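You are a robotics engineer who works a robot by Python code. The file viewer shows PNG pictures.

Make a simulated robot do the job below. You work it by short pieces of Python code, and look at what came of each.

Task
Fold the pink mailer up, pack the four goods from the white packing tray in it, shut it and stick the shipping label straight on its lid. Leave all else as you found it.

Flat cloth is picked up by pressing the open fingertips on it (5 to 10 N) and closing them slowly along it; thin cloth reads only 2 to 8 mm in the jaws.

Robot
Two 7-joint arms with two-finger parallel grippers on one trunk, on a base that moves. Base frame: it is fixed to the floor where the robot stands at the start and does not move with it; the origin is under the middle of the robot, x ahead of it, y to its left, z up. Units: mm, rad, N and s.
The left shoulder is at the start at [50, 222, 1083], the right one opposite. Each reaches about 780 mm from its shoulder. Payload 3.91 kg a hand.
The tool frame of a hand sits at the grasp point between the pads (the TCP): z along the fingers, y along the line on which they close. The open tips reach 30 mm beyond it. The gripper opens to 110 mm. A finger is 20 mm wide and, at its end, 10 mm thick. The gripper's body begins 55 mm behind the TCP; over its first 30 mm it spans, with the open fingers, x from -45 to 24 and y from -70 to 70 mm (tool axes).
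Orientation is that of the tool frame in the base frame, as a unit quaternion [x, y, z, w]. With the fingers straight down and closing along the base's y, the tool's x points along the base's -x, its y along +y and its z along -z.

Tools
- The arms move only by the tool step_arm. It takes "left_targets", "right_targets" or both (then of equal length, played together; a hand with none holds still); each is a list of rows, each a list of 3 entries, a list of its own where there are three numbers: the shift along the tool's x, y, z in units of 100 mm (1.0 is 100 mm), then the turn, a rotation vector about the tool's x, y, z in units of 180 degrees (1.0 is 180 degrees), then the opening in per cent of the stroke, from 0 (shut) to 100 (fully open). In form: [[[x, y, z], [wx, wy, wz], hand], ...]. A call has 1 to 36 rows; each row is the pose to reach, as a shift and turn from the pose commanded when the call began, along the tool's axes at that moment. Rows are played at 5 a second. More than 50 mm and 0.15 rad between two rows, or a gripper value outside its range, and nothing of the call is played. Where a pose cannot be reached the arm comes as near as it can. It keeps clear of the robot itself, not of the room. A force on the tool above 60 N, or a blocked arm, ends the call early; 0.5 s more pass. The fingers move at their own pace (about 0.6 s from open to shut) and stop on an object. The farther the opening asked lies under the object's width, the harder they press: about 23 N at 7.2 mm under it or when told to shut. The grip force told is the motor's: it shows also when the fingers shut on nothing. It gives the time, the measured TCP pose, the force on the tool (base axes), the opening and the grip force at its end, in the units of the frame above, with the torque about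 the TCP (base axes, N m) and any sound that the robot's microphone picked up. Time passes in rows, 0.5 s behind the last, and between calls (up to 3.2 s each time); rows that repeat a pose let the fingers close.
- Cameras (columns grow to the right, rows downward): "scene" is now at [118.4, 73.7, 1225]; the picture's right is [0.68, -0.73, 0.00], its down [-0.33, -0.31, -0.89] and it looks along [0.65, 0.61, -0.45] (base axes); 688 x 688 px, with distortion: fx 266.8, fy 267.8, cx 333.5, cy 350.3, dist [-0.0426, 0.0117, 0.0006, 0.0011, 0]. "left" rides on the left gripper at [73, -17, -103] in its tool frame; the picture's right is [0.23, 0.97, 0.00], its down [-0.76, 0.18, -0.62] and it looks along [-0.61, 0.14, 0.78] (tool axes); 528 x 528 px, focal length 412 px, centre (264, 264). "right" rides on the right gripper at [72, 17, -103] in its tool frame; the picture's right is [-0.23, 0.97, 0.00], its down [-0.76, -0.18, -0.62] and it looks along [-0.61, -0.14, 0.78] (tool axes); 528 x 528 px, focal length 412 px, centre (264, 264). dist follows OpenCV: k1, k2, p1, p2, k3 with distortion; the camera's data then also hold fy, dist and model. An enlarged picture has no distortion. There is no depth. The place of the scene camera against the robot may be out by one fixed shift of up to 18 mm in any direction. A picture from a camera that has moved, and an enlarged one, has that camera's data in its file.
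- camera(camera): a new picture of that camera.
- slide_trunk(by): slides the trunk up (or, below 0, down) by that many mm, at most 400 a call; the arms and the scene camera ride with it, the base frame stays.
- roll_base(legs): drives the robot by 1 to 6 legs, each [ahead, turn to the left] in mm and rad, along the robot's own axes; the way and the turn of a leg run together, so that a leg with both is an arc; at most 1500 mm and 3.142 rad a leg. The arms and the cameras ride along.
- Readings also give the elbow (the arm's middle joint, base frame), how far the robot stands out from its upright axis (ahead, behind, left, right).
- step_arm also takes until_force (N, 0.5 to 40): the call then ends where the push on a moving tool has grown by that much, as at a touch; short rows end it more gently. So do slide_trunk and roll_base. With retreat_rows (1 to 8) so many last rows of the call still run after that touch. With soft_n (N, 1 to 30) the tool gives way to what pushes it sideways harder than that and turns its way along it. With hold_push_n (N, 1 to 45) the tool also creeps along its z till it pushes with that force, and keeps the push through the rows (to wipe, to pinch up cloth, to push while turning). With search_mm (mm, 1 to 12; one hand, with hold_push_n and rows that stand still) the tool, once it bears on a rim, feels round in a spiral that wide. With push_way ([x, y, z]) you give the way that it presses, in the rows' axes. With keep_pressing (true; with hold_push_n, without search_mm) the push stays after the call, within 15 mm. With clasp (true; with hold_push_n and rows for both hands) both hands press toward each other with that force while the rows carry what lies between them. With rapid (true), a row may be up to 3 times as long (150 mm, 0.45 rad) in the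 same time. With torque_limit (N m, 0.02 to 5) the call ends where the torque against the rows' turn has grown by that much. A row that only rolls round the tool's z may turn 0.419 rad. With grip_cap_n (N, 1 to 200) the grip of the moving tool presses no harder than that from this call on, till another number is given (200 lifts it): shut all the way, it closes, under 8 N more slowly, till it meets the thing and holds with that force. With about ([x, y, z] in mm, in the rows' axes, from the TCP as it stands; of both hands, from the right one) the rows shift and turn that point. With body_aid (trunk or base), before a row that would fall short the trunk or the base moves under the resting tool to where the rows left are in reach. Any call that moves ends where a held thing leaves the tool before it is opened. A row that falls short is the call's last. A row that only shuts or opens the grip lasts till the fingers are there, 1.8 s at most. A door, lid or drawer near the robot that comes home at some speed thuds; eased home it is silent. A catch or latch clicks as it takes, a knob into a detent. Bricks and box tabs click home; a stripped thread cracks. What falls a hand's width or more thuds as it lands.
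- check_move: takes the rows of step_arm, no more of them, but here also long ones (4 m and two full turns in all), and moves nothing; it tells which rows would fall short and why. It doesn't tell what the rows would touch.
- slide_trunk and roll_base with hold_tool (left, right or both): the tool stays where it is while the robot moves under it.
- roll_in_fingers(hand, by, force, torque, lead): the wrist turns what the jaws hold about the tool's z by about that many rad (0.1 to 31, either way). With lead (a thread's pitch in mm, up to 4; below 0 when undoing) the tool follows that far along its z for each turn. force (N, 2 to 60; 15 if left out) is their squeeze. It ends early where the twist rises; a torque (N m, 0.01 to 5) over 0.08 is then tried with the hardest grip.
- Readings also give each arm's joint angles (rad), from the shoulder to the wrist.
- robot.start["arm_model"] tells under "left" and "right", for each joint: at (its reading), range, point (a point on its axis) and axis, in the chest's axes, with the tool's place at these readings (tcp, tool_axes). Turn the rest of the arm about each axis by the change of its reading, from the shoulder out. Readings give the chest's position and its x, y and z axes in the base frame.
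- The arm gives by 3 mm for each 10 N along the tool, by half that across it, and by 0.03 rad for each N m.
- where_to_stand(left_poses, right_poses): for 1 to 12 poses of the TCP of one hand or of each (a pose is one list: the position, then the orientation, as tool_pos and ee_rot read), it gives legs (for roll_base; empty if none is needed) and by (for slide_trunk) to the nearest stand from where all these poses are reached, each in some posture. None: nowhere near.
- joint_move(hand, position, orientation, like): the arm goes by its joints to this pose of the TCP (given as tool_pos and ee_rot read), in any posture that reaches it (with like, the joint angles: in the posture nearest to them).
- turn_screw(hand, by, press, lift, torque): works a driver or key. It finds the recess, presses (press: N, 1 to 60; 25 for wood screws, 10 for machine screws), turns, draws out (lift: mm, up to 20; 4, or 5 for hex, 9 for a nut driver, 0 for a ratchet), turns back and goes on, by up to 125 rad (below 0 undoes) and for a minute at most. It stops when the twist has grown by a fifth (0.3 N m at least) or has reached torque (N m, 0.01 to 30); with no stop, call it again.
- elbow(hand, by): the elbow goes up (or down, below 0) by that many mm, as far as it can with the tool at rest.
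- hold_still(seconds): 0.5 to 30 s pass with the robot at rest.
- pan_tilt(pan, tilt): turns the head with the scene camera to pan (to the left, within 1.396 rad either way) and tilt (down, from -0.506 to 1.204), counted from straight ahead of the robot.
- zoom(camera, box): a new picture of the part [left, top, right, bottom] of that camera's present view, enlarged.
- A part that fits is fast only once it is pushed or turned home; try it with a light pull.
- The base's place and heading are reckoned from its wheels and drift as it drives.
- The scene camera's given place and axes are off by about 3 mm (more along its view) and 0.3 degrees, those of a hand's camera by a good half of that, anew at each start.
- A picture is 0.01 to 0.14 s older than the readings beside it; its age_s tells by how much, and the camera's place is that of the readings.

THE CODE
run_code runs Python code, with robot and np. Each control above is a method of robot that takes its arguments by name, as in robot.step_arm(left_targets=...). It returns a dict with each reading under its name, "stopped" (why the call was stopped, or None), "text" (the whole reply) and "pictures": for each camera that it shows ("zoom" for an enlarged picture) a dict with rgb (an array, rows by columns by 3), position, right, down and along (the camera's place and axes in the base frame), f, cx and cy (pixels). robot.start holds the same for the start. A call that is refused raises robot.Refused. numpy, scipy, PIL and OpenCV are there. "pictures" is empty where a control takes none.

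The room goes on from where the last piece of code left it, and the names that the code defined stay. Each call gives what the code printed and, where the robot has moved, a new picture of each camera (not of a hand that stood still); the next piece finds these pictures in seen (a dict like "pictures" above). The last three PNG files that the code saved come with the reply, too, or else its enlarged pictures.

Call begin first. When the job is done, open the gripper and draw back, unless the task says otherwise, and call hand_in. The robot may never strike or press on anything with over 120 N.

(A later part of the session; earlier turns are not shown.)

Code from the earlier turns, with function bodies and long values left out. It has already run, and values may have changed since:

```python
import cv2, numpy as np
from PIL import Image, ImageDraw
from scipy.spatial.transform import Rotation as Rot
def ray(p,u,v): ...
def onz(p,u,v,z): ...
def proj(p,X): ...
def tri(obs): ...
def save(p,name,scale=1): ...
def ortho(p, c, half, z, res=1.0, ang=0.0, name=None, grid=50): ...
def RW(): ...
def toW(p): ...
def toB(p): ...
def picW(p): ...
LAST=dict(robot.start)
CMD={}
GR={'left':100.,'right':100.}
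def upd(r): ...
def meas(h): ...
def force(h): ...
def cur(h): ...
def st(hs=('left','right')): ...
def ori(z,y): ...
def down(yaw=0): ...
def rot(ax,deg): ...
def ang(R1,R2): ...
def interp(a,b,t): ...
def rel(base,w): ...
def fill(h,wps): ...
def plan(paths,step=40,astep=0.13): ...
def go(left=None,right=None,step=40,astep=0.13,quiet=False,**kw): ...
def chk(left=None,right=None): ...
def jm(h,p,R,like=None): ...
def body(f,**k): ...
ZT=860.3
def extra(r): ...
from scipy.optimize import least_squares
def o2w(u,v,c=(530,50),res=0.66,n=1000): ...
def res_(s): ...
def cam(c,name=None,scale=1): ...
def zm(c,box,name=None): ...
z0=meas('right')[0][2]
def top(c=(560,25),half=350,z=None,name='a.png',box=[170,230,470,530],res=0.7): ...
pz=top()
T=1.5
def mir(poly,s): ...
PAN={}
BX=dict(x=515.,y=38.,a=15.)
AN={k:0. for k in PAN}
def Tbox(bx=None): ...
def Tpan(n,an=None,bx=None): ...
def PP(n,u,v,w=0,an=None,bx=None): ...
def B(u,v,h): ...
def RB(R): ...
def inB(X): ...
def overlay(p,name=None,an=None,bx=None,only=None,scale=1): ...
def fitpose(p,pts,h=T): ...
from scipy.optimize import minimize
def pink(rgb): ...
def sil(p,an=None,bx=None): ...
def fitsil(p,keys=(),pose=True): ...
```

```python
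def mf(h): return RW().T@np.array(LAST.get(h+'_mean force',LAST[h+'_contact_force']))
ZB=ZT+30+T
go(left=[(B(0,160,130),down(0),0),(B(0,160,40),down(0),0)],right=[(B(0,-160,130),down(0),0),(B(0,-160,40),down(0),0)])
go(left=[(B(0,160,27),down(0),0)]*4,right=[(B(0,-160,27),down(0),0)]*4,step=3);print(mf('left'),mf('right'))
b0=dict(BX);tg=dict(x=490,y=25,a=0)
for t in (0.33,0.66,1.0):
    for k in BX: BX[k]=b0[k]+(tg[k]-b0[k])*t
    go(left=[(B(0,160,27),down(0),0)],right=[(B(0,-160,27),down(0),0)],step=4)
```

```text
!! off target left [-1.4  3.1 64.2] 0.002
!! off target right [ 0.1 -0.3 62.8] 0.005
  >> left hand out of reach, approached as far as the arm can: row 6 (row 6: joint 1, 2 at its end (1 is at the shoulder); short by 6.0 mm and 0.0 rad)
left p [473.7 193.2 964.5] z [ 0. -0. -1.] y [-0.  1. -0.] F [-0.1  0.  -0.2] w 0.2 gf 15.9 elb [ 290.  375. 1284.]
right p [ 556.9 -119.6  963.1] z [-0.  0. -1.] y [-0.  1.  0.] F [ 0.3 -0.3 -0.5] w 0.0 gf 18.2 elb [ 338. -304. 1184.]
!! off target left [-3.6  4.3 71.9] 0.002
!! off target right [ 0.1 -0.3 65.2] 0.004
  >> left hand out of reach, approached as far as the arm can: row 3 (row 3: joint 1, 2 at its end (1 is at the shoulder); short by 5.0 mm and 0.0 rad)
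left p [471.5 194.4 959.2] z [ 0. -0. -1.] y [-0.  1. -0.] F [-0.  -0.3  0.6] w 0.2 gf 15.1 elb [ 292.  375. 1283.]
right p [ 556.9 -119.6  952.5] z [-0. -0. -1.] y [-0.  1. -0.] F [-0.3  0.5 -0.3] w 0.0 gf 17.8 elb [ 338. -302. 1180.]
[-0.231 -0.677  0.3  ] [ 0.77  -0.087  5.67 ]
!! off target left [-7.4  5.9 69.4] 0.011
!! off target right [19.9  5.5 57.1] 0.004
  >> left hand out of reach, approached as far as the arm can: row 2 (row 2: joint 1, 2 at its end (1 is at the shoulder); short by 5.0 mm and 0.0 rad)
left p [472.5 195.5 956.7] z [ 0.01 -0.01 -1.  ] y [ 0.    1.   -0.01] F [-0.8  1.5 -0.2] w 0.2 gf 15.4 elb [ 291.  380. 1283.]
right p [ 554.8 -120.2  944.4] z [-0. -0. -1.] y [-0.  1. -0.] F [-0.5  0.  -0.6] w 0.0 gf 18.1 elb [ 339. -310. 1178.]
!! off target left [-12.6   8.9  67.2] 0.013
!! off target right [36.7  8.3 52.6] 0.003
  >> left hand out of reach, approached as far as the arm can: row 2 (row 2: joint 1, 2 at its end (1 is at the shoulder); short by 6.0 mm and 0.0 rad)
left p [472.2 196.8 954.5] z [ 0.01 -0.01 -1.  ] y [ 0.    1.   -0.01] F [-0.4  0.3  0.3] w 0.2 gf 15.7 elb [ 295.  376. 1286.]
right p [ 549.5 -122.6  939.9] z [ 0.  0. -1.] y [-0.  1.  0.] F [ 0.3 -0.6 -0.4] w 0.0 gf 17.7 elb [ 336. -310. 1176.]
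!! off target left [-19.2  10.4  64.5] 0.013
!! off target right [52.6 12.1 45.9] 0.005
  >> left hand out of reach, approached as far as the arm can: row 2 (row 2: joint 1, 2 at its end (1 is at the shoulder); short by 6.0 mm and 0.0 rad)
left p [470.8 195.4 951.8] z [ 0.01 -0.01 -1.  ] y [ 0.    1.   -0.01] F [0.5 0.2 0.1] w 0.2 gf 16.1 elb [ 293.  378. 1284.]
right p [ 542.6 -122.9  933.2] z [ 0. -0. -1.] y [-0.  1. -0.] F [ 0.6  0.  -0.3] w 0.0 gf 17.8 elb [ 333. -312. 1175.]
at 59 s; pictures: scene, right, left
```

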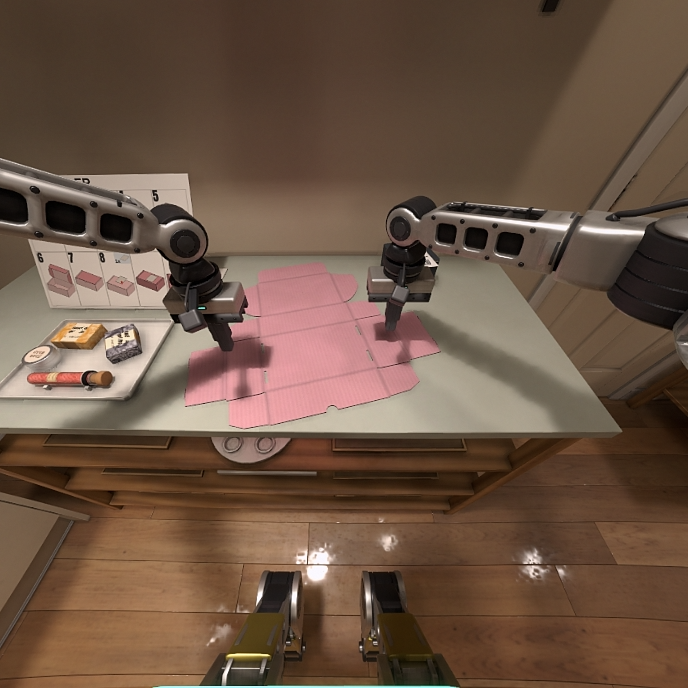

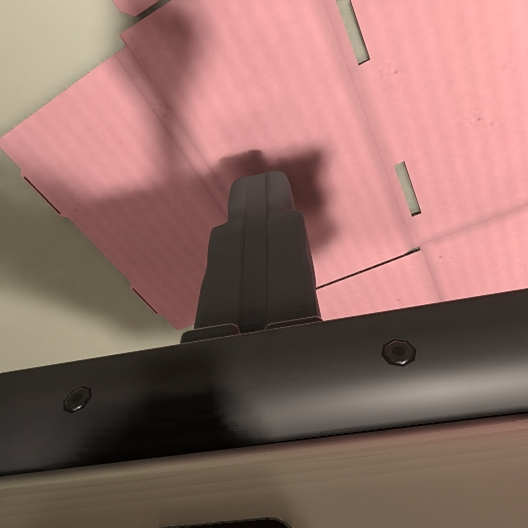

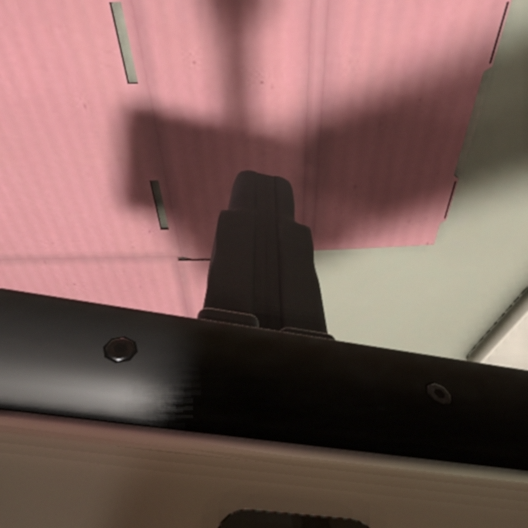

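```python
BX.update(b0)
AM=robot.start['arm_model']
def fk_c(h,q):
    m=AM[h];R=np.eye(3);t=np.zeros(3);pts=[];axs=[]
    for i in range(7):
        a=np.array(m['axis'][i]);a=a/np.linalg.norm(a);p=np.array(m['point'][i])
        pts.append(R@p+t);axs.append(R@a)
        d=q[i]-m['at'][i];K=np.array([[0,-a[2],a[1]],[a[2],0,-a[0]],[-a[1],a[0],0]]);Ri=np.eye(3)+np.sin(d)*K+(1-np.cos(d))*K@K
        t=t+R@(p-Ri@p);R=R@Ri
    return R@np.array(m['tcp'])+t,R@np.array(m['tool_axes']).T,np.array(pts),np.array(axs)
def chest(): return toW(LAST['chest position']),RW().T@np.array(LAST['chest axes']).T
def fk(h,q,dz=0):
    c,C=chest();c=c+[0,0,dz];p,R,pts,axs=fk_c(h,q);return C@p+c,C@R,pts@C.T+c,axs@C.T
def ik1(h,p,R,q0,dz=0,it=60):
    rg=np.array(AM[h]['range']);q=np.clip(np.array(q0,float),rg[:,0],rg[:,1]);mid=rg.mean(1);half=(rg[:,1]-rg[:,0])/2
    for k in range(it):
        pp,RR,pts,axs=fk(h,q,dz);e=np.r_[(p-pp)/300,Rot.from_matrix(R@RR.T).as_rotvec()]
        J=np.vstack([np.cross(axs,pp-pts).T/300,axs.T]);Ji=J.T@np.linalg.inv(J@J.T+1e-3*np.eye(6))
        x=(q-mid)/half;g=-0.25*x**5 if k<it-12 else 0*x
        dq=Ji@e+(np.eye(7)-np.linalg.pinv(J)@J)@g;dq*=min(1,0.4/(np.abs(dq).max()+1e-9));q=np.clip(q+dq,rg[:,0],rg[:,1])
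    pp,RR,pts,_=fk(h,q,dz);err=np.linalg.norm(p-pp)+100*ang(R,RR)
    return q,err,np.min(np.minimum(q-rg[:,0],rg[:,1]-q)),pts[3]
def iks(h,p,R,n=14,dz=0,show=True):
    rg=np.array(AM[h]['range']);rs=np.random.RandomState(0);out=[]
    for k in range(n):
        q0=LAST[h+'_joint angles'] if k==0 else np.r_[rs.uniform([0,0.2,-2,0.8],[2,1.5,0.5,2.2]),rs.uniform(rg[4:,0],rg[4:,1])*0.8]
        q,err,mg,el=ik1(h,np.array(p,float),R,q0,dz)
        if err<3 and not any(np.abs(q-o[0]).max()<0.5 for o in out): out.append((q,mg,el,k))
    if show:
        for q,mg,el,k in out: print('  ',h,'cur' if k==0 else '   ',q.round(2),'margin %.2f'%mg,'elbow',el.round(0))
        if not out: print('  none')
    return out
for h in('left','right'):
    p,R,_,_=fk(h,LAST[h+'_joint angles']);print(h,LAST[h+'_joint angles'],(p-meas(h)[0]).round(1),ang(R,meas(h)[1]))
iks('left',[475,190,1000],down(0));iks('right',[475,-190,1000],down(0));
print(LAST['chest position'],LAST['trunk travel left (down, up)'])
```

```text
left [-1.168, 2.56, 0.805, 1.674, 1.897, -1.018, 0.869] [-0.3  0.8  1.1] 0.001106505988099284
right [1.497, 0.393, -1.702, 1.197, 1.566, -1.398, 0.806] [0.2 0.1 1. ] 0.0035448139550301994
   left cur [-1.09  2.57  0.85  1.66  1.97 -1.13  0.84] margin 0.00 elbow [ 286.  375. 1305.]
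   left     [ 1.57  0.73 -1.59  1.66  1.57 -1.55  0.93] margin 0.46 elbow [ 287.  409. 1197.]
   left     [ 1.66  0.72 -1.72  1.66 -1.51  1.48 -2.21] margin 0.53 elbow [ 287.  407. 1216.]
   right cur [ 1.61  0.74 -1.64  1.66  1.59 -1.52  0.91] margin 0.49 elbow [ 284. -406. 1204.]
   right     [ 1.66  0.74 -1.72  1.66 -1.51  1.48 -2.23] margin 0.53 elbow [ 284. -405. 1215.]
[-121.7, 359.0, 1197.4] [-437.0, 45.0]
at 59 s; pictures: none, as the robot has not moved
```

```python
class Halt(Exception): pass
def go(left=None,right=None,step=40,astep=0.13,quiet=False,ok=False,**kw):
    paths={h:w for h,w in(('left',left),('right',right)) if w is not None}
    seq=plan(paths,step,astep);hs=list(seq);N=len(seq[hs[0]])
    for i in range(0,N,36):
        a={h+'_targets':[rel(cur(h),w) for w in seq[h][i:i+36]] for h in hs}
        r=upd(robot.step_arm(**a,**kw));bad=False
        for h in hs:
            w=seq[h][i:i+36][-1];GR[h]=w[2];m=meas(h)
            free=any(k in kw for k in('hold_push_n','soft_n','body_aid'))
            if r['stopped'] or free or 'out of reach' in r['text'] or np.linalg.norm(m[0]-w[0])>12 or ang(m[1],w[1])>0.08:
                CMD.pop(h,None)
                if not r['stopped'] and not free: print('!! off target',h,(m[0]-w[0]).round(1),round(ang(m[1],w[1]),3));bad=True
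            else: CMD[h]=(w[0],w[1])
        ex=extra(r)
        if ex: print('  >>',ex[:400])
        if r['stopped'] and 'until_force' not in kw and 'torque_limit' not in kw: bad=True
        if bad and not ok: st(hs);raise Halt(str(r['stopped']))
        if r['stopped'] or bad: break
    if not quiet: st(hs)
    return r
go(left=[([400,230,1130],down(0),0)],right=[([430,-230,1060],down(0),0)])
q0=np.array(LAST['left_joint angles']);q1=ik1('left',np.array([400,230,1130.]),down(0),[1.57,0.73,-1.59,1.66,1.57,-1.55,0.93])[0]
for t in np.linspace(0,1,7):
    p,R,pts,_=fk('left',q0+(q1-q0)*t);print(p.round(0),pts[3].round(0),pts[5].round(0))
```

```text
left p [ 399.8  230.9 1130.4] z [ 0.01 -0.   -1.  ] y [ 0.  1. -0.] F [0.1 0.3 0.3] w 0.2 gf 15.9 elb [ 197.  432. 1355.]
right p [ 429.7 -228.6 1060.7] z [ 0.  0. -1.] y [0.01 1.   0.  ] F [-0.6  0.4  0. ] w 0.0 gf 17.9 elb [ 242. -444. 1230.]
[ 399.  229. 1131.] [ 196.  432. 1354.] [ 398.  229. 1321.]
[ 381.  347. 1158.] [ 104.  479. 1342.] [ 363.  350. 1348.]
[ 353.  400. 1140.] [  53.  510. 1282.] [ 327.  432. 1325.]
[ 354.  383. 1105.] [  60.  522. 1214.] [ 331.  450. 1281.]
[ 375.  322. 1091.] [ 116.  516. 1179.] [ 368.  403. 1262.]
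[ 391.  258. 1102.] [ 185.  492. 1200.] [ 399.  317. 1283.]
[ 400.  230. 1130.] [ 225.  455. 1275.] [ 400.  230. 1320.]
at 61 s; pictures: scene, right, left
```

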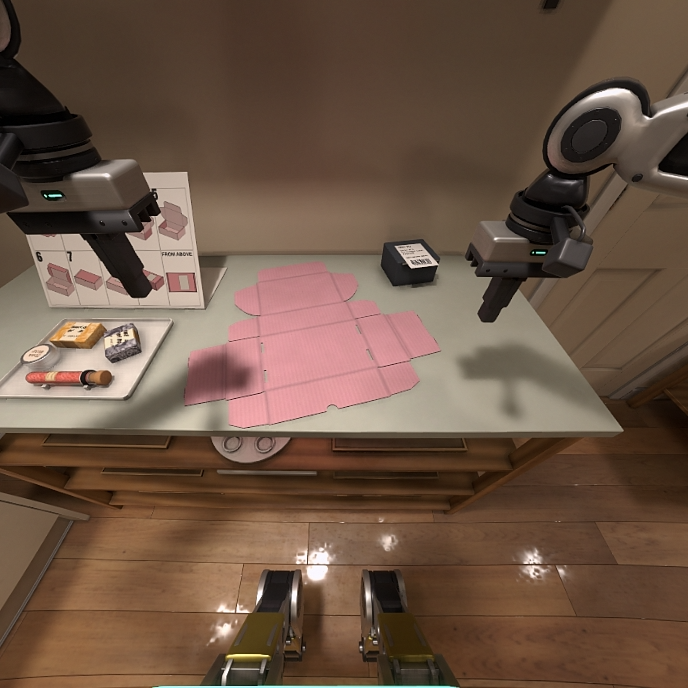

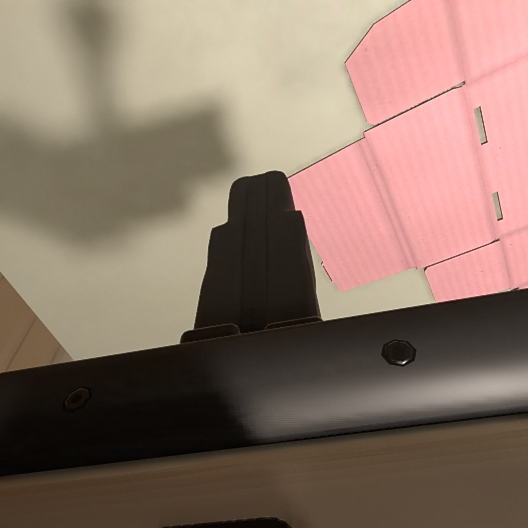

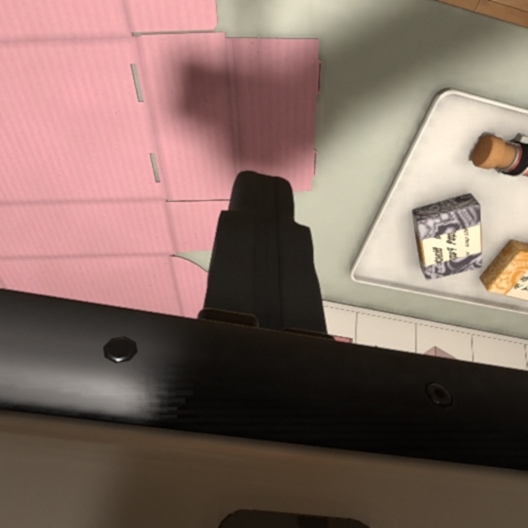

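```python
jm('left',[400,230,1130],down(0),like=q1);print(LAST['left_joint angles'])
go(left=[(B(0,160,130),down(0),0),(B(0,160,40),down(0),0)],right=[(B(0,-160,130),down(0),0),(B(0,-160,40),down(0),0)])
go(left=[(B(0,160,27),down(0),0)]*4,right=[(B(0,-160,27),down(0),0)]*4,step=3);print(mf('left'),mf('right'))
b0=dict(BX);tg=dict(x=490,y=25,a=0)
for t in (0.33,0.66,1.0):
    for k in BX: BX[k]=b0[k]+(tg[k]-b0[k])*t
    go(left=[(B(0,160,27),down(0),0)],right=[(B(0,-160,27),down(0),0)],step=4)
```

```text
left p [ 400.1  231.  1130.6] z [-0. -0. -1.] y [-0.  1. -0.] F [ 0.3 -0.6  0.4] w 0.2 gf 15.6 elb [ 226.  456. 1269.]
[1.948, 0.949, -1.614, 1.915, 1.871, -1.745, 0.99]
left p [476.1 188.9 899.6] z [ 0.  0. -1.] y [0.01 1.   0.  ] F [ 0.1 -0.5  0.9] w 0.2 gf 15.8 elb [ 296.  396. 1179.]
right p [ 559.4 -121.1  900.3] z [ 0.  0. -1.] y [0.01 1.   0.  ] F [ 0.4 -1.   0.2] w 0.0 gf 18.1 elb [ 339. -295. 1155.]
left p [475.7 189.4 893.2] z [ 0.  0. -1.] y [0. 1. 0.] F [-1.5  1.7 11. ] w 0.2 gf 15.6 elb [ 296.  393. 1171.]
right p [ 557.7 -118.7  892.8] z [ 0.01  0.   -1.  ] y [0.01 1.   0.  ] F [ 1.  -1.9  7.6] w 0.0 gf 18.7 elb [ 337. -294. 1150.]
[-1.359  1.956 11.83 ] [ 0.218 -1.921  7.32 ]
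left p [480.  187.3 893.7] z [ 0. -0. -1.] y [ 0.01  1.   -0.  ] F [-5.6  1.1 13.9] w 0.2 gf 16.2 elb [ 297.  390. 1172.]
right p [ 537.4 -124.9  893.9] z [ 0.01  0.   -1.  ] y [0.01 1.   0.  ] F [4.2 0.1 7.5] w 0.0 gf 18.0 elb [ 333. -312. 1151.]
left p [484.1 186.  893.2] z [ 0.  0. -1.] y [0.01 1.   0.  ] F [-4.5  1.5 10.9] w 0.2 gf 15.5 elb [ 299.  391. 1172.]
right p [ 515.2 -129.   893. ] z [ 0.01  0.   -1.  ] y [0.01 1.   0.  ] F [ 3.7 -0.7  6.9] w 0.0 gf 18.0 elb [ 322. -337. 1153.]
left p [487.8 183.6 892.4] z [-0. -0. -1.] y [ 0.01  1.   -0.  ] F [-4.8  0.7 12.5] w 0.2 gf 15.9 elb [ 303.  387. 1171.]
right p [ 492.3 -133.2  893.2] z [ 0.01  0.01 -1.  ] y [0.01 1.   0.01] F [4.3 0.4 7.8] w 0.0 gf 18.2 elb [ 314. -352. 1157.]
at 75 s; pictures: scene, right, left
```

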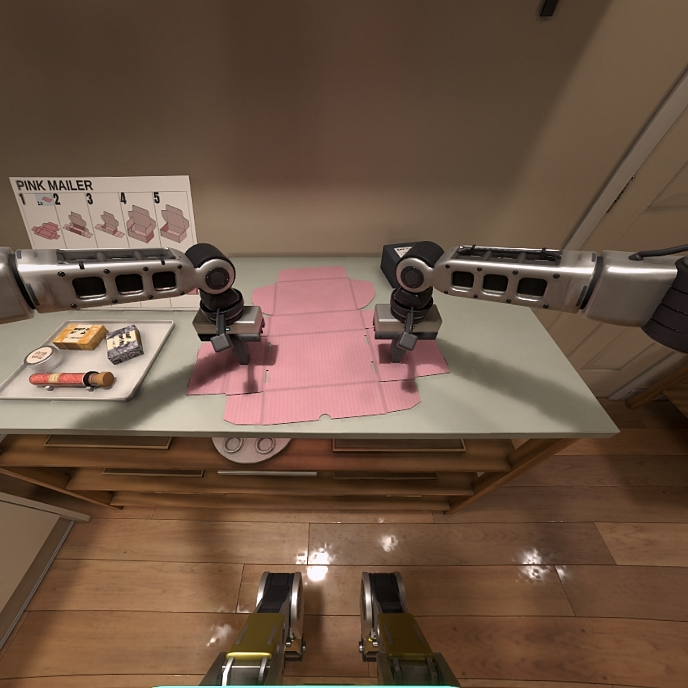

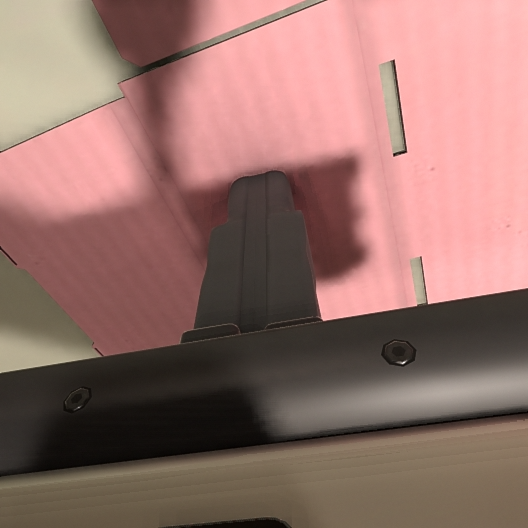

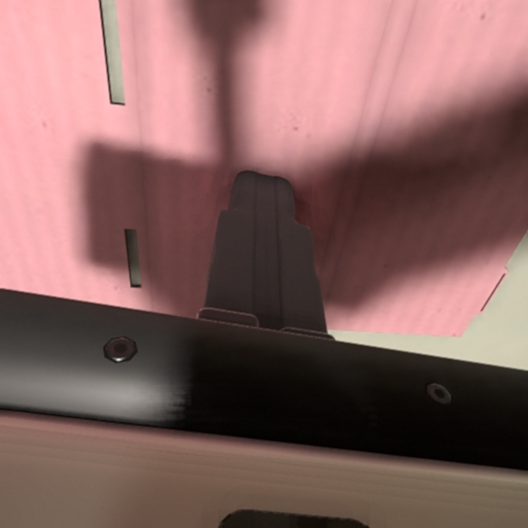

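```python
go(left=[(B(0,160,50),down(0),0),([440,330,1020],down(0),0)],right=[(B(0,-160,50),down(0),0),([440,-280,1020],down(0),0)])
pz=zm('scene',[170,210,470,510]);fitsil(pz);overlay(pz,'a.png');
```

```text
left p [ 440.4  329.8 1020. ] z [ 0.  0. -1.] y [0. 1. 0.] F [ 0.2 -0.4 -0.2] w 0.2 gf 15.6 elb [ 197.  484. 1221.]
right p [ 441.1 -281.7 1020.9] z [ 0.  0. -1.] y [0. 1. 0.] F [-0.2  0.4  0.2] w 0.0 gf 17.9 elb [ 220. -465. 1214.]
{'x': np.float64(503.8), 'y': np.float64(25.3), 'a': np.float64(5.6)} {} 10036
at 76 s; pictures: scene, right, left, a.png
```

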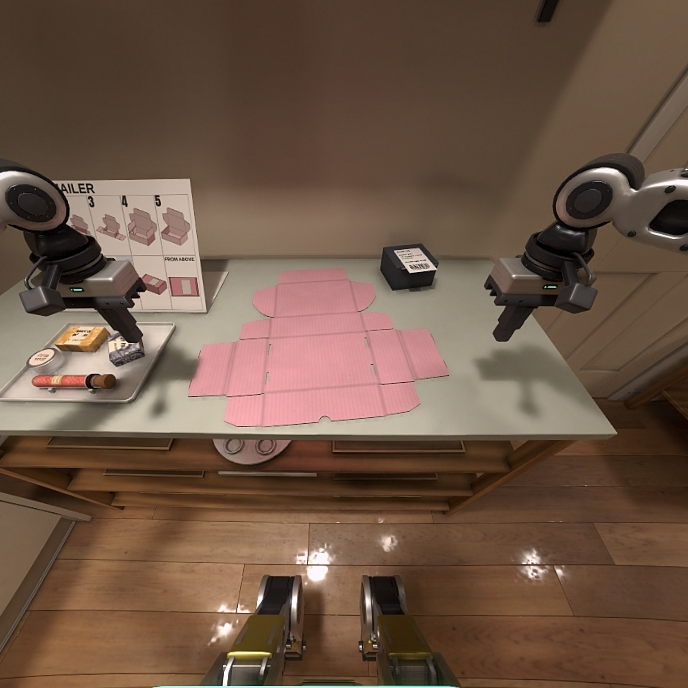

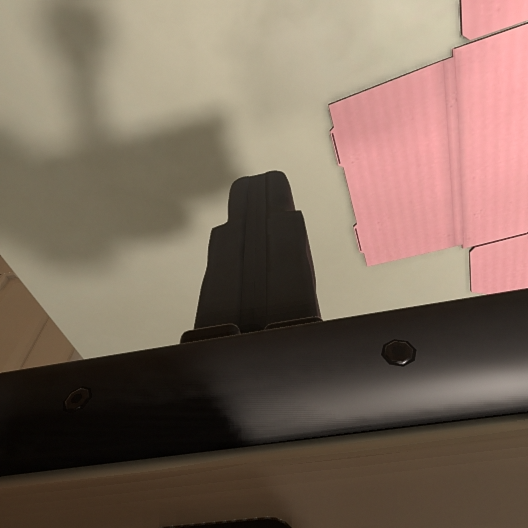

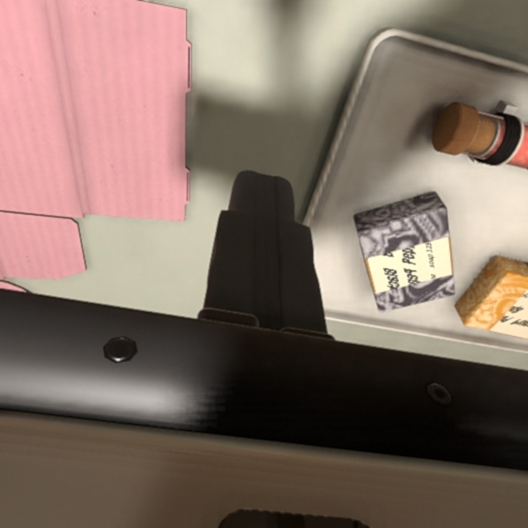

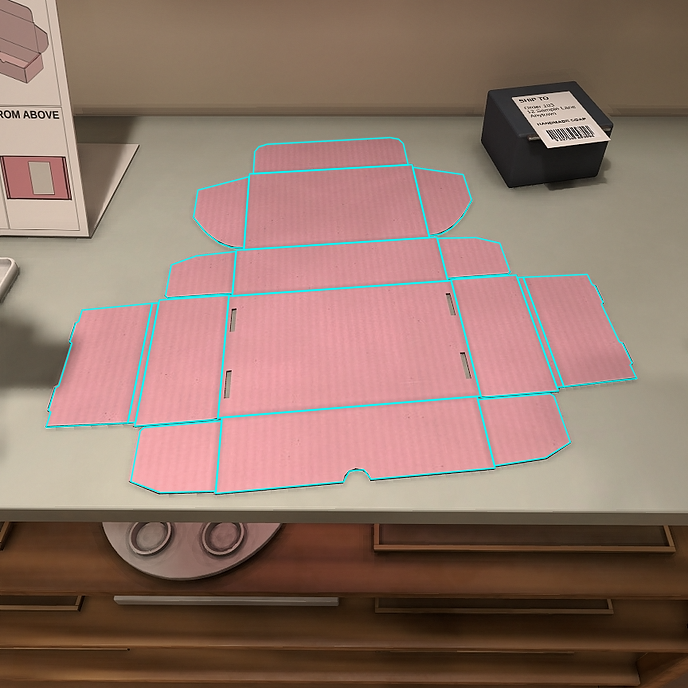

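```python
def tcp(X,R,off): return np.array(X,float)-R@np.array(off,float)
def press(h,N,way=(0,0,-1),rows=4):
    p,R=cur(h);w=R.T@np.array(way,float)
    return go(**{h:[(p,R,None)]*rows},hold_push_n=N,keep_pressing=True,push_way=list(map(float,w/np.linalg.norm(w))))
RH=RB(rot('x',-15)@down(0));print(RH[:,2])
go(left=[(tcp(B(10,65,80),RH,(0,0,30)),RH,0),(tcp(B(10,65,8),RH,(0,0,30)),RH,0)])
press('left',22)
RL=RB(rot('y',-2.5)@down(90));print(RL[:,2],RL[:,1])
go(right=[(tcp(B(-153,-50,100),RL,(0,55,30)),RL,110),(tcp(B(-153,-50,10),RL,(0,55,30)),RL,110)])
st()
```

```text
[ 0.025 -0.258 -0.966]
left p [506.2  98.5 897.1] z [ 0.03 -0.26 -0.97] y [-0.09  0.96 -0.26] F [-0.7 -0.  -0.6] w 0.2 gf 15.9 elb [ 317.  357. 1154.]
left p [506.1  99.7 893.1] z [ 0.03 -0.26 -0.97] y [-0.09  0.96 -0.26] F [-4.8  3.6 21. ] w 0.2 gf 15.6 elb [ 315.  357. 1150.]
[ 0.043  0.004 -0.999] [-0.994 -0.098 -0.044]
right p [410.  -32.9 902.1] z [ 0.05  0.   -1.  ] y [-0.99 -0.1  -0.05] F [-0.5  0.1 -0.3] w 109.6 gf 0.0 elb [ 333. -305. 1157.]
left p [506.2  99.7 893. ] z [ 0.03 -0.26 -0.97] y [-0.09  0.96 -0.26] F [-4.8  3.8 20.3] w 0.2 gf 16.6 elb [ 315.  357. 1150.]
right p [410.  -32.9 902.1] z [ 0.05  0.   -1.  ] y [-0.99 -0.1  -0.05] F [-0.5  0.1 -0.3] w 109.6 gf 0.0 elb [ 333. -305. 1157.]
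at 83 s; pictures: scene, right, left
```

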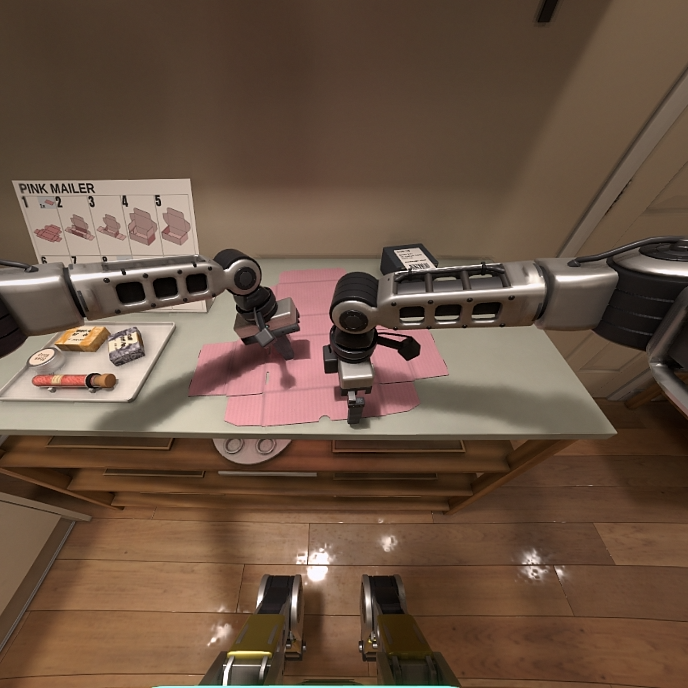

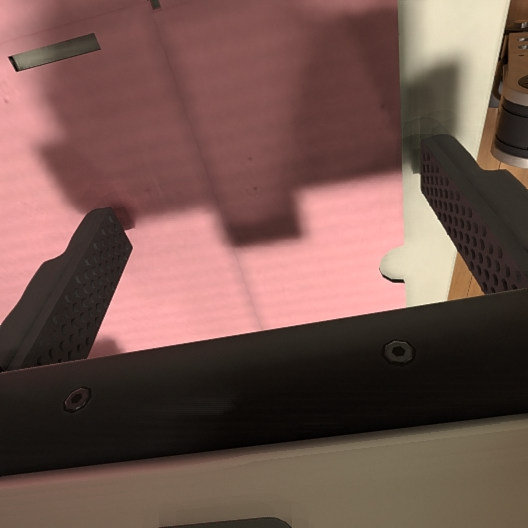

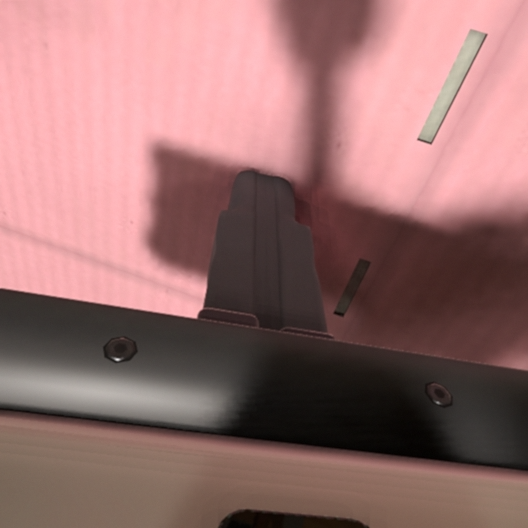

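```python
def pt(h,off): p,R=meas(h);return p+R@np.array(off,float)
OF=(0,55,30)
go(right=[(tcp(B(-153,-50,-4),RL,OF),RL,110)],step=1.5,until_force=2.5);print(inB(pt('right',OF)))
h0=inB(pt('right',OF))[2]
go(right=[(tcp(B(-153,-50,h0-0.7),RL,OF),RL,110)]*3);print(inB(pt('right',OF)),mf('right'))
go(right=[(tcp(B(-139,-50,h0-0.7),RL,OF),RL,110)],step=1,until_force=4);print(inB(pt('right',OF)))
zm('right',[340,80,500,240],'a.png');
```

```text
>> stopped in row 10 (right hand): the force on the tool changed by as much as was asked; the commanded pose now lies on the row's line, as far along as the tool got
right p [409.5 -32.3 892.6] z [ 0.05  0.   -1.  ] y [-0.99 -0.09 -0.05] F [ 0.6 -0.3  0.8] w 109.6 gf 0.0 elb [ 332. -304. 1152.]
[-153.035  -47.883   -0.231]
right p [410.  -33.4 892.8] z [ 0.04  0.01 -1.  ] y [-0.99 -0.09 -0.04] F [0.9 2.  1.9] w 109.6 gf 0.0 elb [ 331. -305. 1151.]
[-152.7    -48.842    0.074] [-0.349  2.13   1.55 ]
  >> stopped in row 10 (right hand): the force on the tool changed by as much as was asked; the commanded pose now lies on the row's line, as far along as the tool got
right p [415.  -34.8 892.7] z [ 0.04  0.01 -1.  ] y [-0.99 -0.1  -0.04] F [-0.8 -0.4  1.2] w 109.7 gf 0.1 elb [ 333. -307. 1152.]
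[-147.859  -51.324    0.066]
at 89 s; pictures: scene, right, a.png
```

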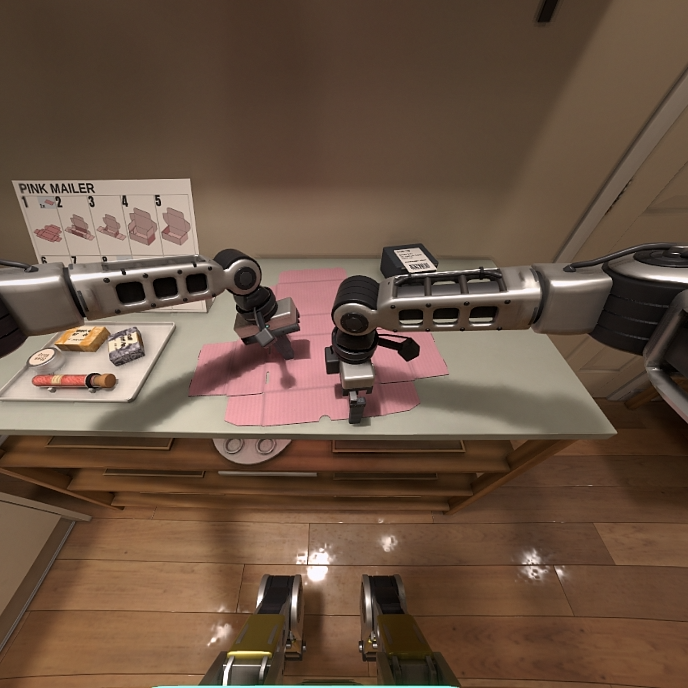

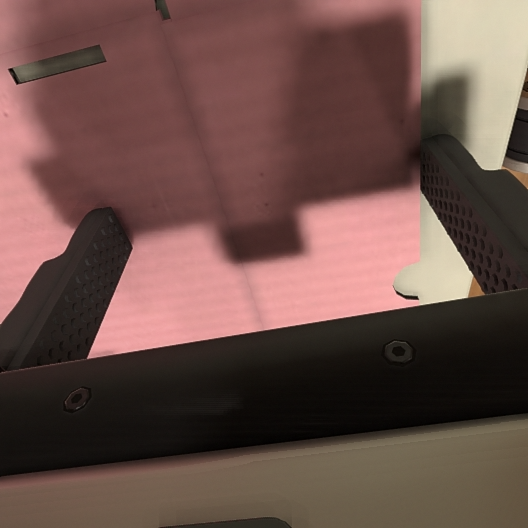

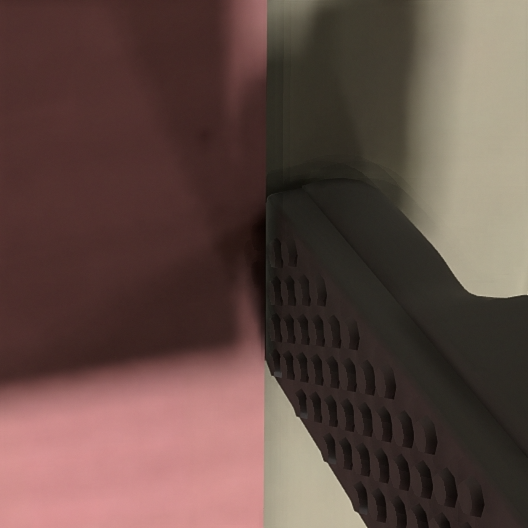

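```python
ue=inB(pt('right',OF))[0];uh=ue+70.5
def FB(h): return (rot('z',-BX['a'])@mf(h)).round(1)
go(right=[(tcp(B(ue+1.5,-51,0),RL,OF),RL,110)]*3,quiet=True);print(inB(pt('right',OF)),FB('right'))
def arcF(a,r): a=np.radians(a);return B(uh-r*np.cos(a),-51,r*np.sin(a))
for a in (5,10,15):
    go(right=[(tcp(arcF(a,69),RL,OF),RL,110)]*3,step=2,quiet=True);print(a,inB(pt('right',OF)),FB('right'))
```

```text
[-147.692  -51.355    0.189] [-3.  -2.1  2. ]
5 [-144.497  -49.306    5.415] [-0.8 -0.  -0. ]
10 [-143.058  -50.782   10.115] [-0.1  0.2 -0.1]
15 [-142.187  -51.084   16.015] [ 0.2 -0.2 -0.2]
at 94 s; pictures: scene, right
```

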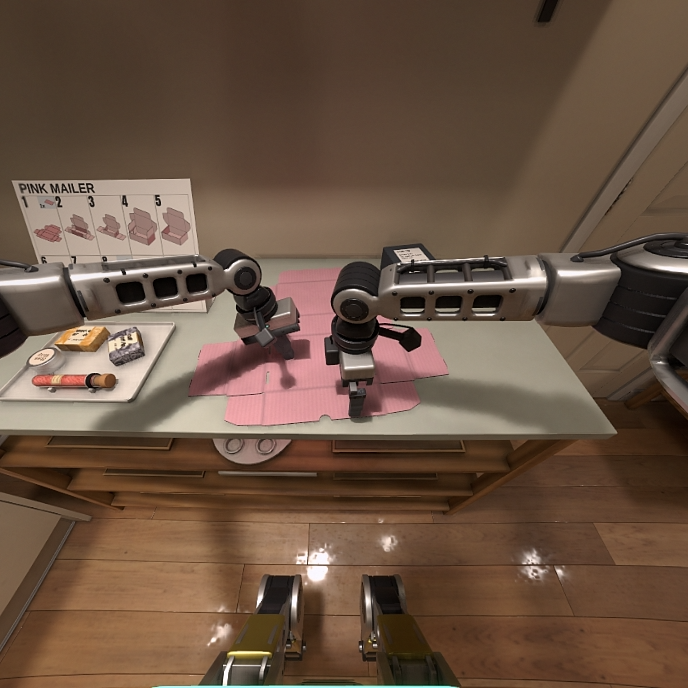

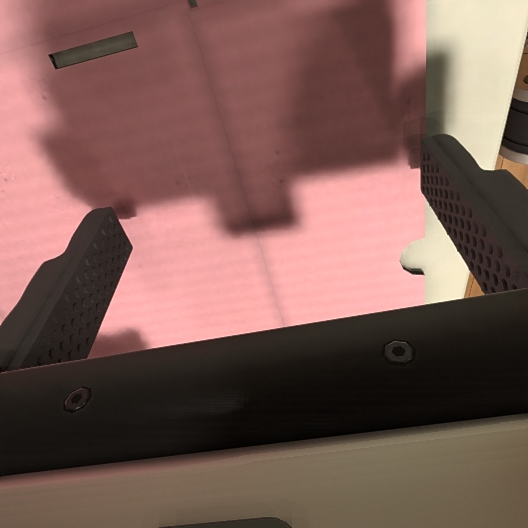

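```python
press('left',30)
go(right=[(tcp(B(-152,-51,10),RL,OF),RL,110),(tcp(B(-152,-51,-1),RL,OF),RL,110),(tcp(B(-148.5,-51,-1),RL,OF),RL,110)],step=2,quiet=True);print(inB(pt('right',OF)),FB('right'))
way=list(map(float,RL.T@rot('z',BX['a'])@np.array([1,0,0.])))
go(right=[(None,None,110)]*5,hold_push_n=12,push_way=way);print(inB(pt('right',OF)),FB('right'))
```

```text
left p [506.5  98.5 892.3] z [ 0.04 -0.26 -0.96] y [-0.09  0.96 -0.27] F [-6.3  6.  30.7] w 0.2 gf 15.5 elb [ 318.  354. 1148.]
[-149.388  -50.283    0.901] [ 0.3 -0.2  0.2]
right p [416.3 -34.5 891.2] z [ 0.02  0.   -1.  ] y [-0.99 -0.1  -0.02] F [-10.4  -2.3   4.3] w 110.2 gf 1.1 elb [ 332. -304. 1151.]
[-147.212  -50.981   -0.374] [-7.3 -0.4  5.1]
at 100 s; pictures: scene, right
```

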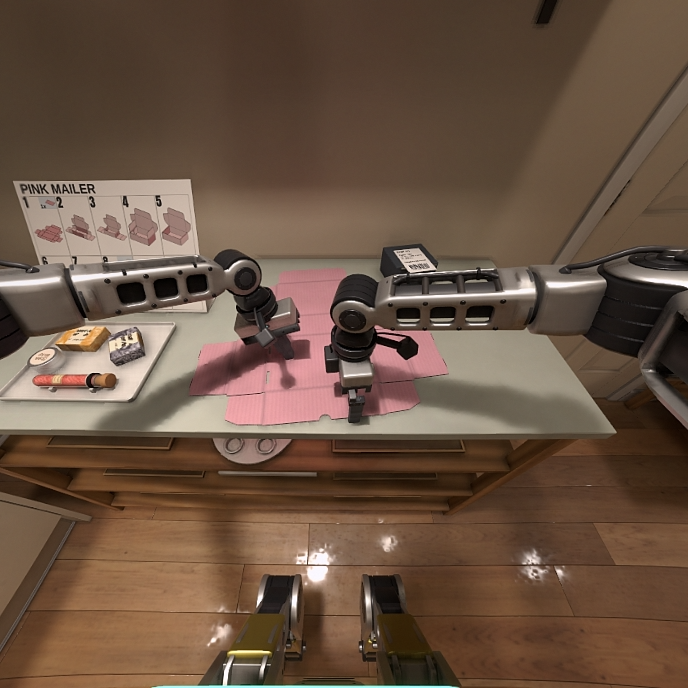

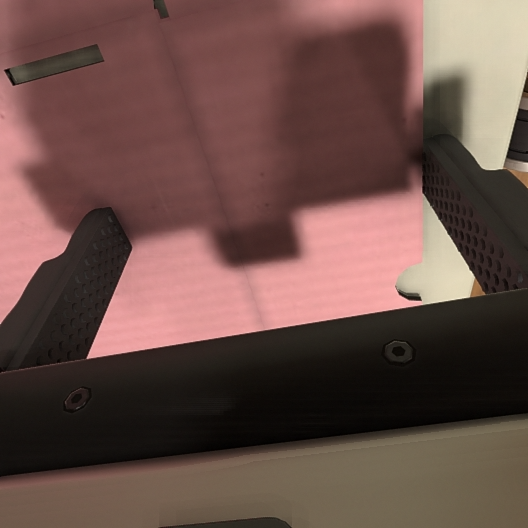

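```python
CMD['right']=(tcp(arcF(0,70.5),RL,OF),RL)
go(right=[(tcp(arcF(a,70.5),RL,OF),RL,110) for a in (3,6,10,14,18,22)],hold_push_n=10,push_way=way);print(inB(pt('right',OF)),FB('right'))
```

```text
right p [423.3 -35.8 914.1] z [ 0.03 -0.   -1.  ] y [-0.99 -0.1  -0.03] F [-7.  -3.6 -1.9] w 110.2 gf 0.8 elb [ 334. -307. 1158.]
[-139.971  -53.232   21.98 ] [-7.3 -0.4  5.1]
at 101 s; pictures: scene, right
```

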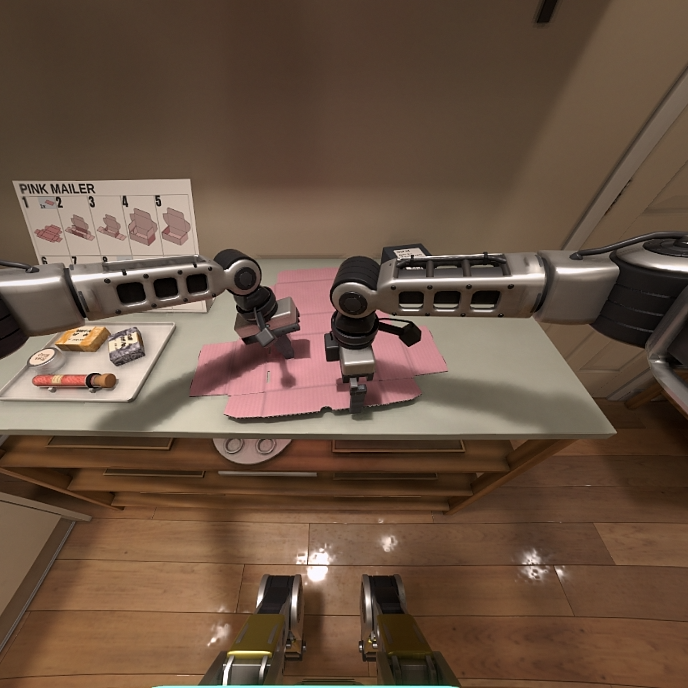

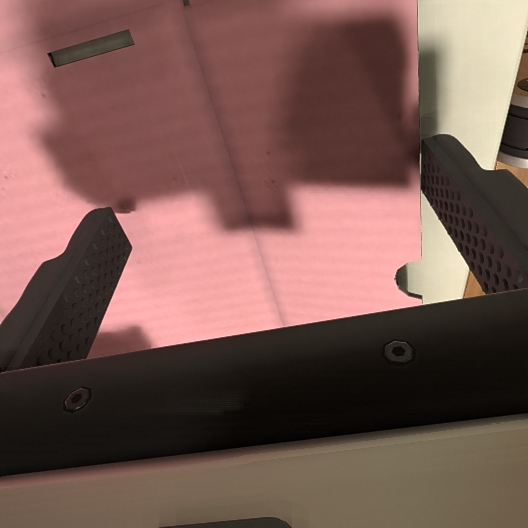

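```python
def upd(r):
    for k in ('left_mean force','right_mean force'): LAST.pop(k,None)
    for k,v in r.items():
        if k!='pictures': LAST[k]=v
    return r
uh=-75.5
def RLt(t): return RB(rot('y',-t)@down(90))
CMD['right']=(tcp(arcF(18.8,68),RL,OF),RL)
go(right=[(tcp(arcF(a,68),RLt(t),OF),RLt(t),110) for a,t in ((24,4),(30,7),(36,10),(42,13),(48,16))],hold_push_n=8,push_way=way);print(inB(pt('right',OF)),FB('right'))
```

```text
right p [433.8 -33.3 956. ] z [ 0.27  0.03 -0.96] y [-0.96 -0.09 -0.27] F [0.5 0.4 0.2] w 109.7 gf 0.0 elb [ 331. -320. 1183.]
[-120.093  -51.092   51.829] [0.6 0.4 0.2]
at 103 s; pictures: scene, right
```

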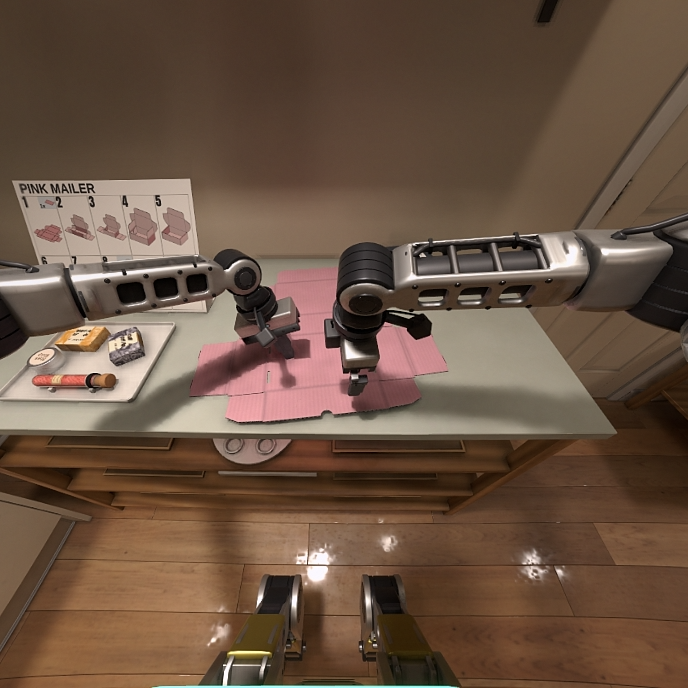

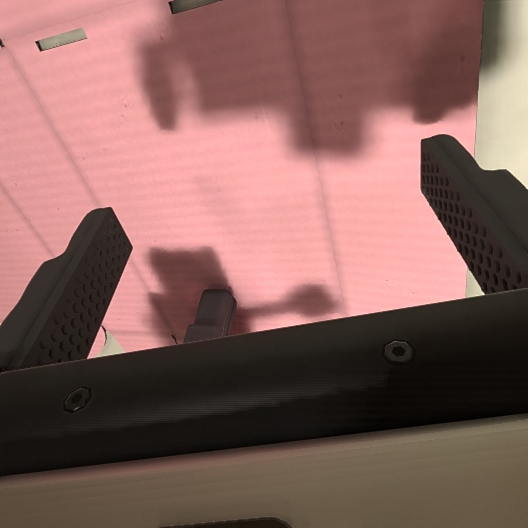

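```python
pz=zm('scene',[190,290,460,460]);
AN['F']=12
print(pz['rgb'].shape)
overlay(pz,'a.png',scale=1.5);save(pz,'b.png',1.5)
```

```text
(688, 688, 3)
at 103 s; pictures: a.png, b.png
```

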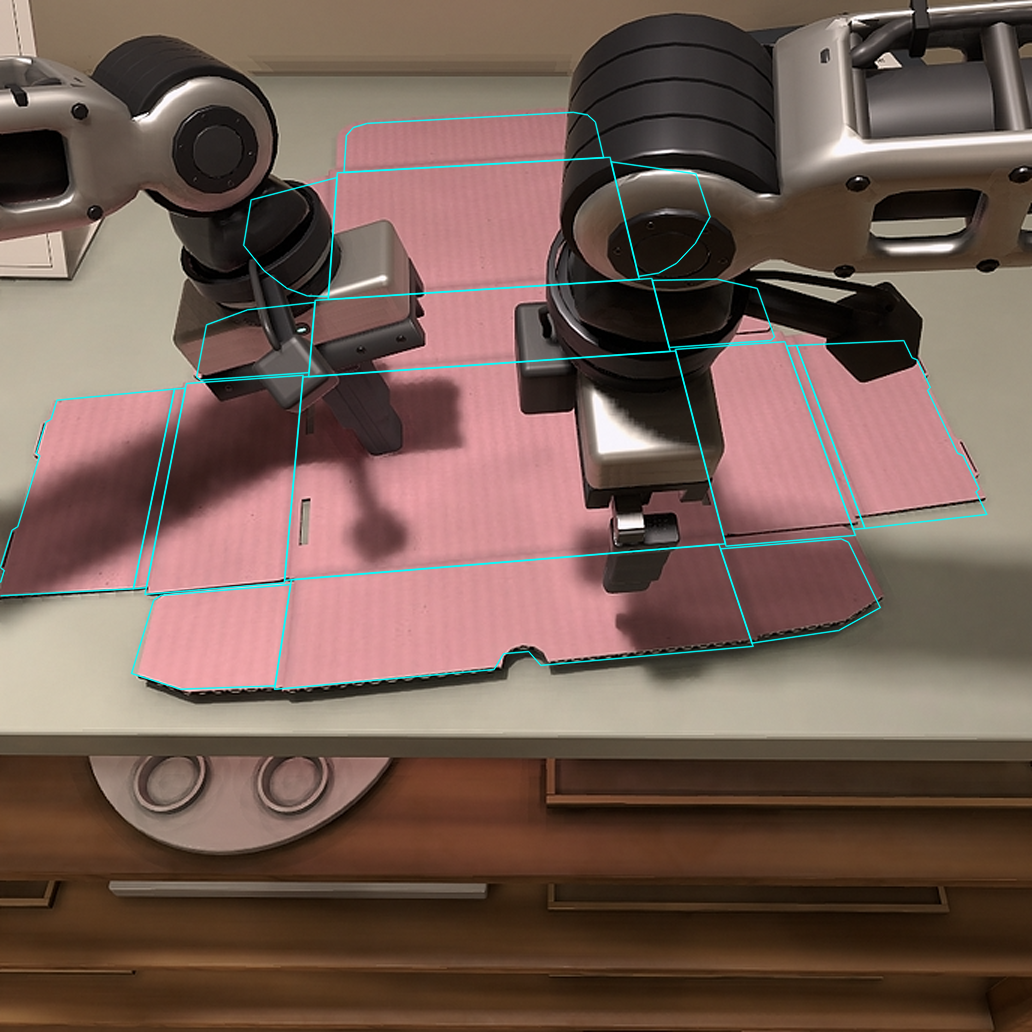

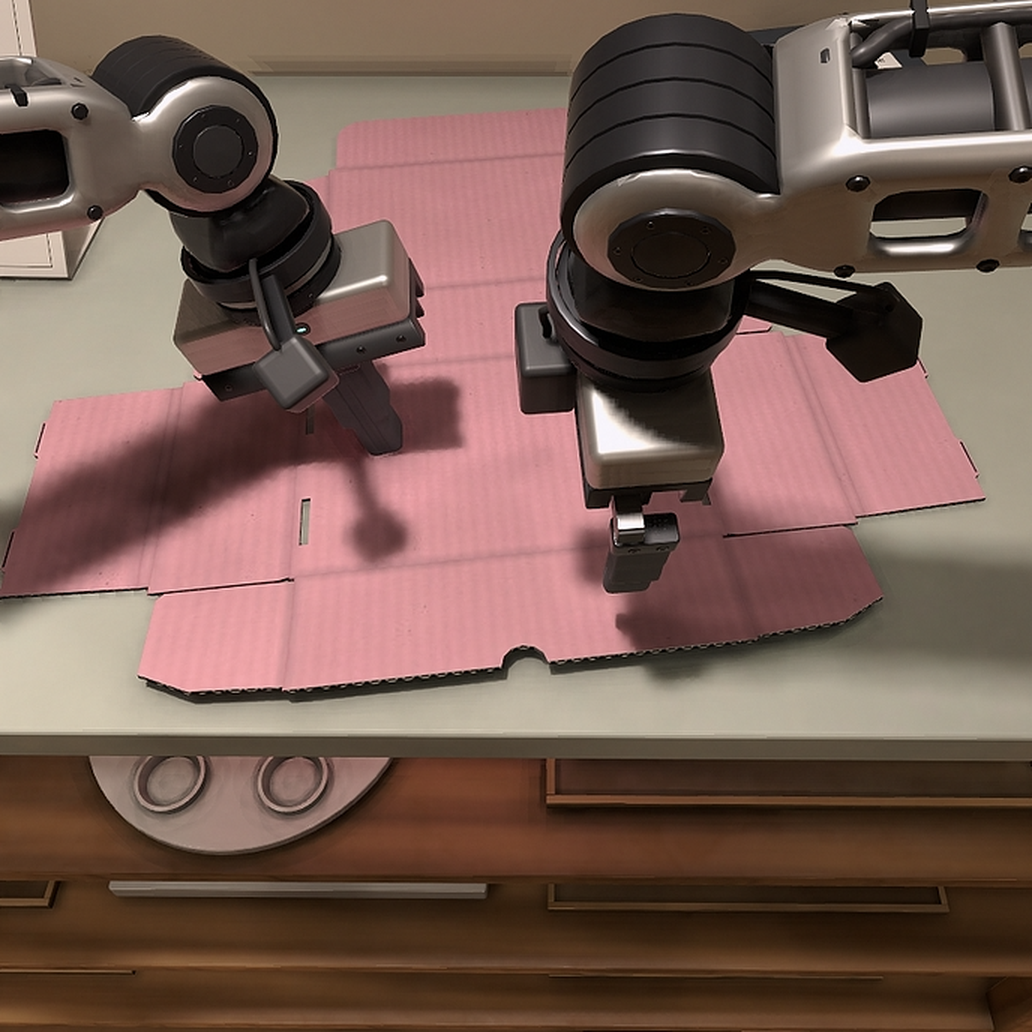

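```python
def sc(q,s=1.5): return ((q[0]+.5)/s-.5,(q[1]+.5)/s-.5)
fitpose(pz,[((-39,109.3),sc((304,521))),((-68.5,-262),sc((985,498))),((-75,186.5),sc((149,593))),((-75,-186.5),sc((857,522))),((288,104),sc((331,171)))])
uh=-74.5
R45=RLt(45)
go(right=[(tcp(B(-165,-50,50),RLt(25),OF),RLt(25),110),(tcp(B(-158,-50,30),R45,OF),R45,110),(tcp(B(-156,-50,12),R45,OF),R45,110)])
go(right=[(tcp(B(-156,-50,0),R45,OF),R45,110)],step=1.5,until_force=2.5);print(inB(pt('right',OF)))
zm('right',[300,50,528,278],'a.png');
```

```text
{'x': np.float64(507.7199393642212), 'y': np.float64(24.311579251329942), 'a': np.float64(6.84580461722344)} [-0.1 -0.8 -0.6  0.2  0.1 -0.4  0.1  0.5  0.5  0.6]
right p [377.7 -42.3 932.4] z [ 0.71  0.08 -0.7 ] y [-0.7  -0.09 -0.71] F [ 0.1 -0.2 -0.5] w 109.7 gf 0.0 elb [ 328. -322. 1152.]
  >> stopped in row 5 (right hand): the force on the tool changed by as much as was asked; the commanded pose now lies on the row's line, as far along as the tool got
right p [376.  -42.5 928.1] z [ 0.71  0.08 -0.7 ] y [-0.7  -0.09 -0.71] F [0.3 0.3 0.4] w 109.7 gf 0.2 elb [ 325. -321. 1145.]
[-156.052  -51.005    7.574]
at 106 s; pictures: scene, right, a.png
```

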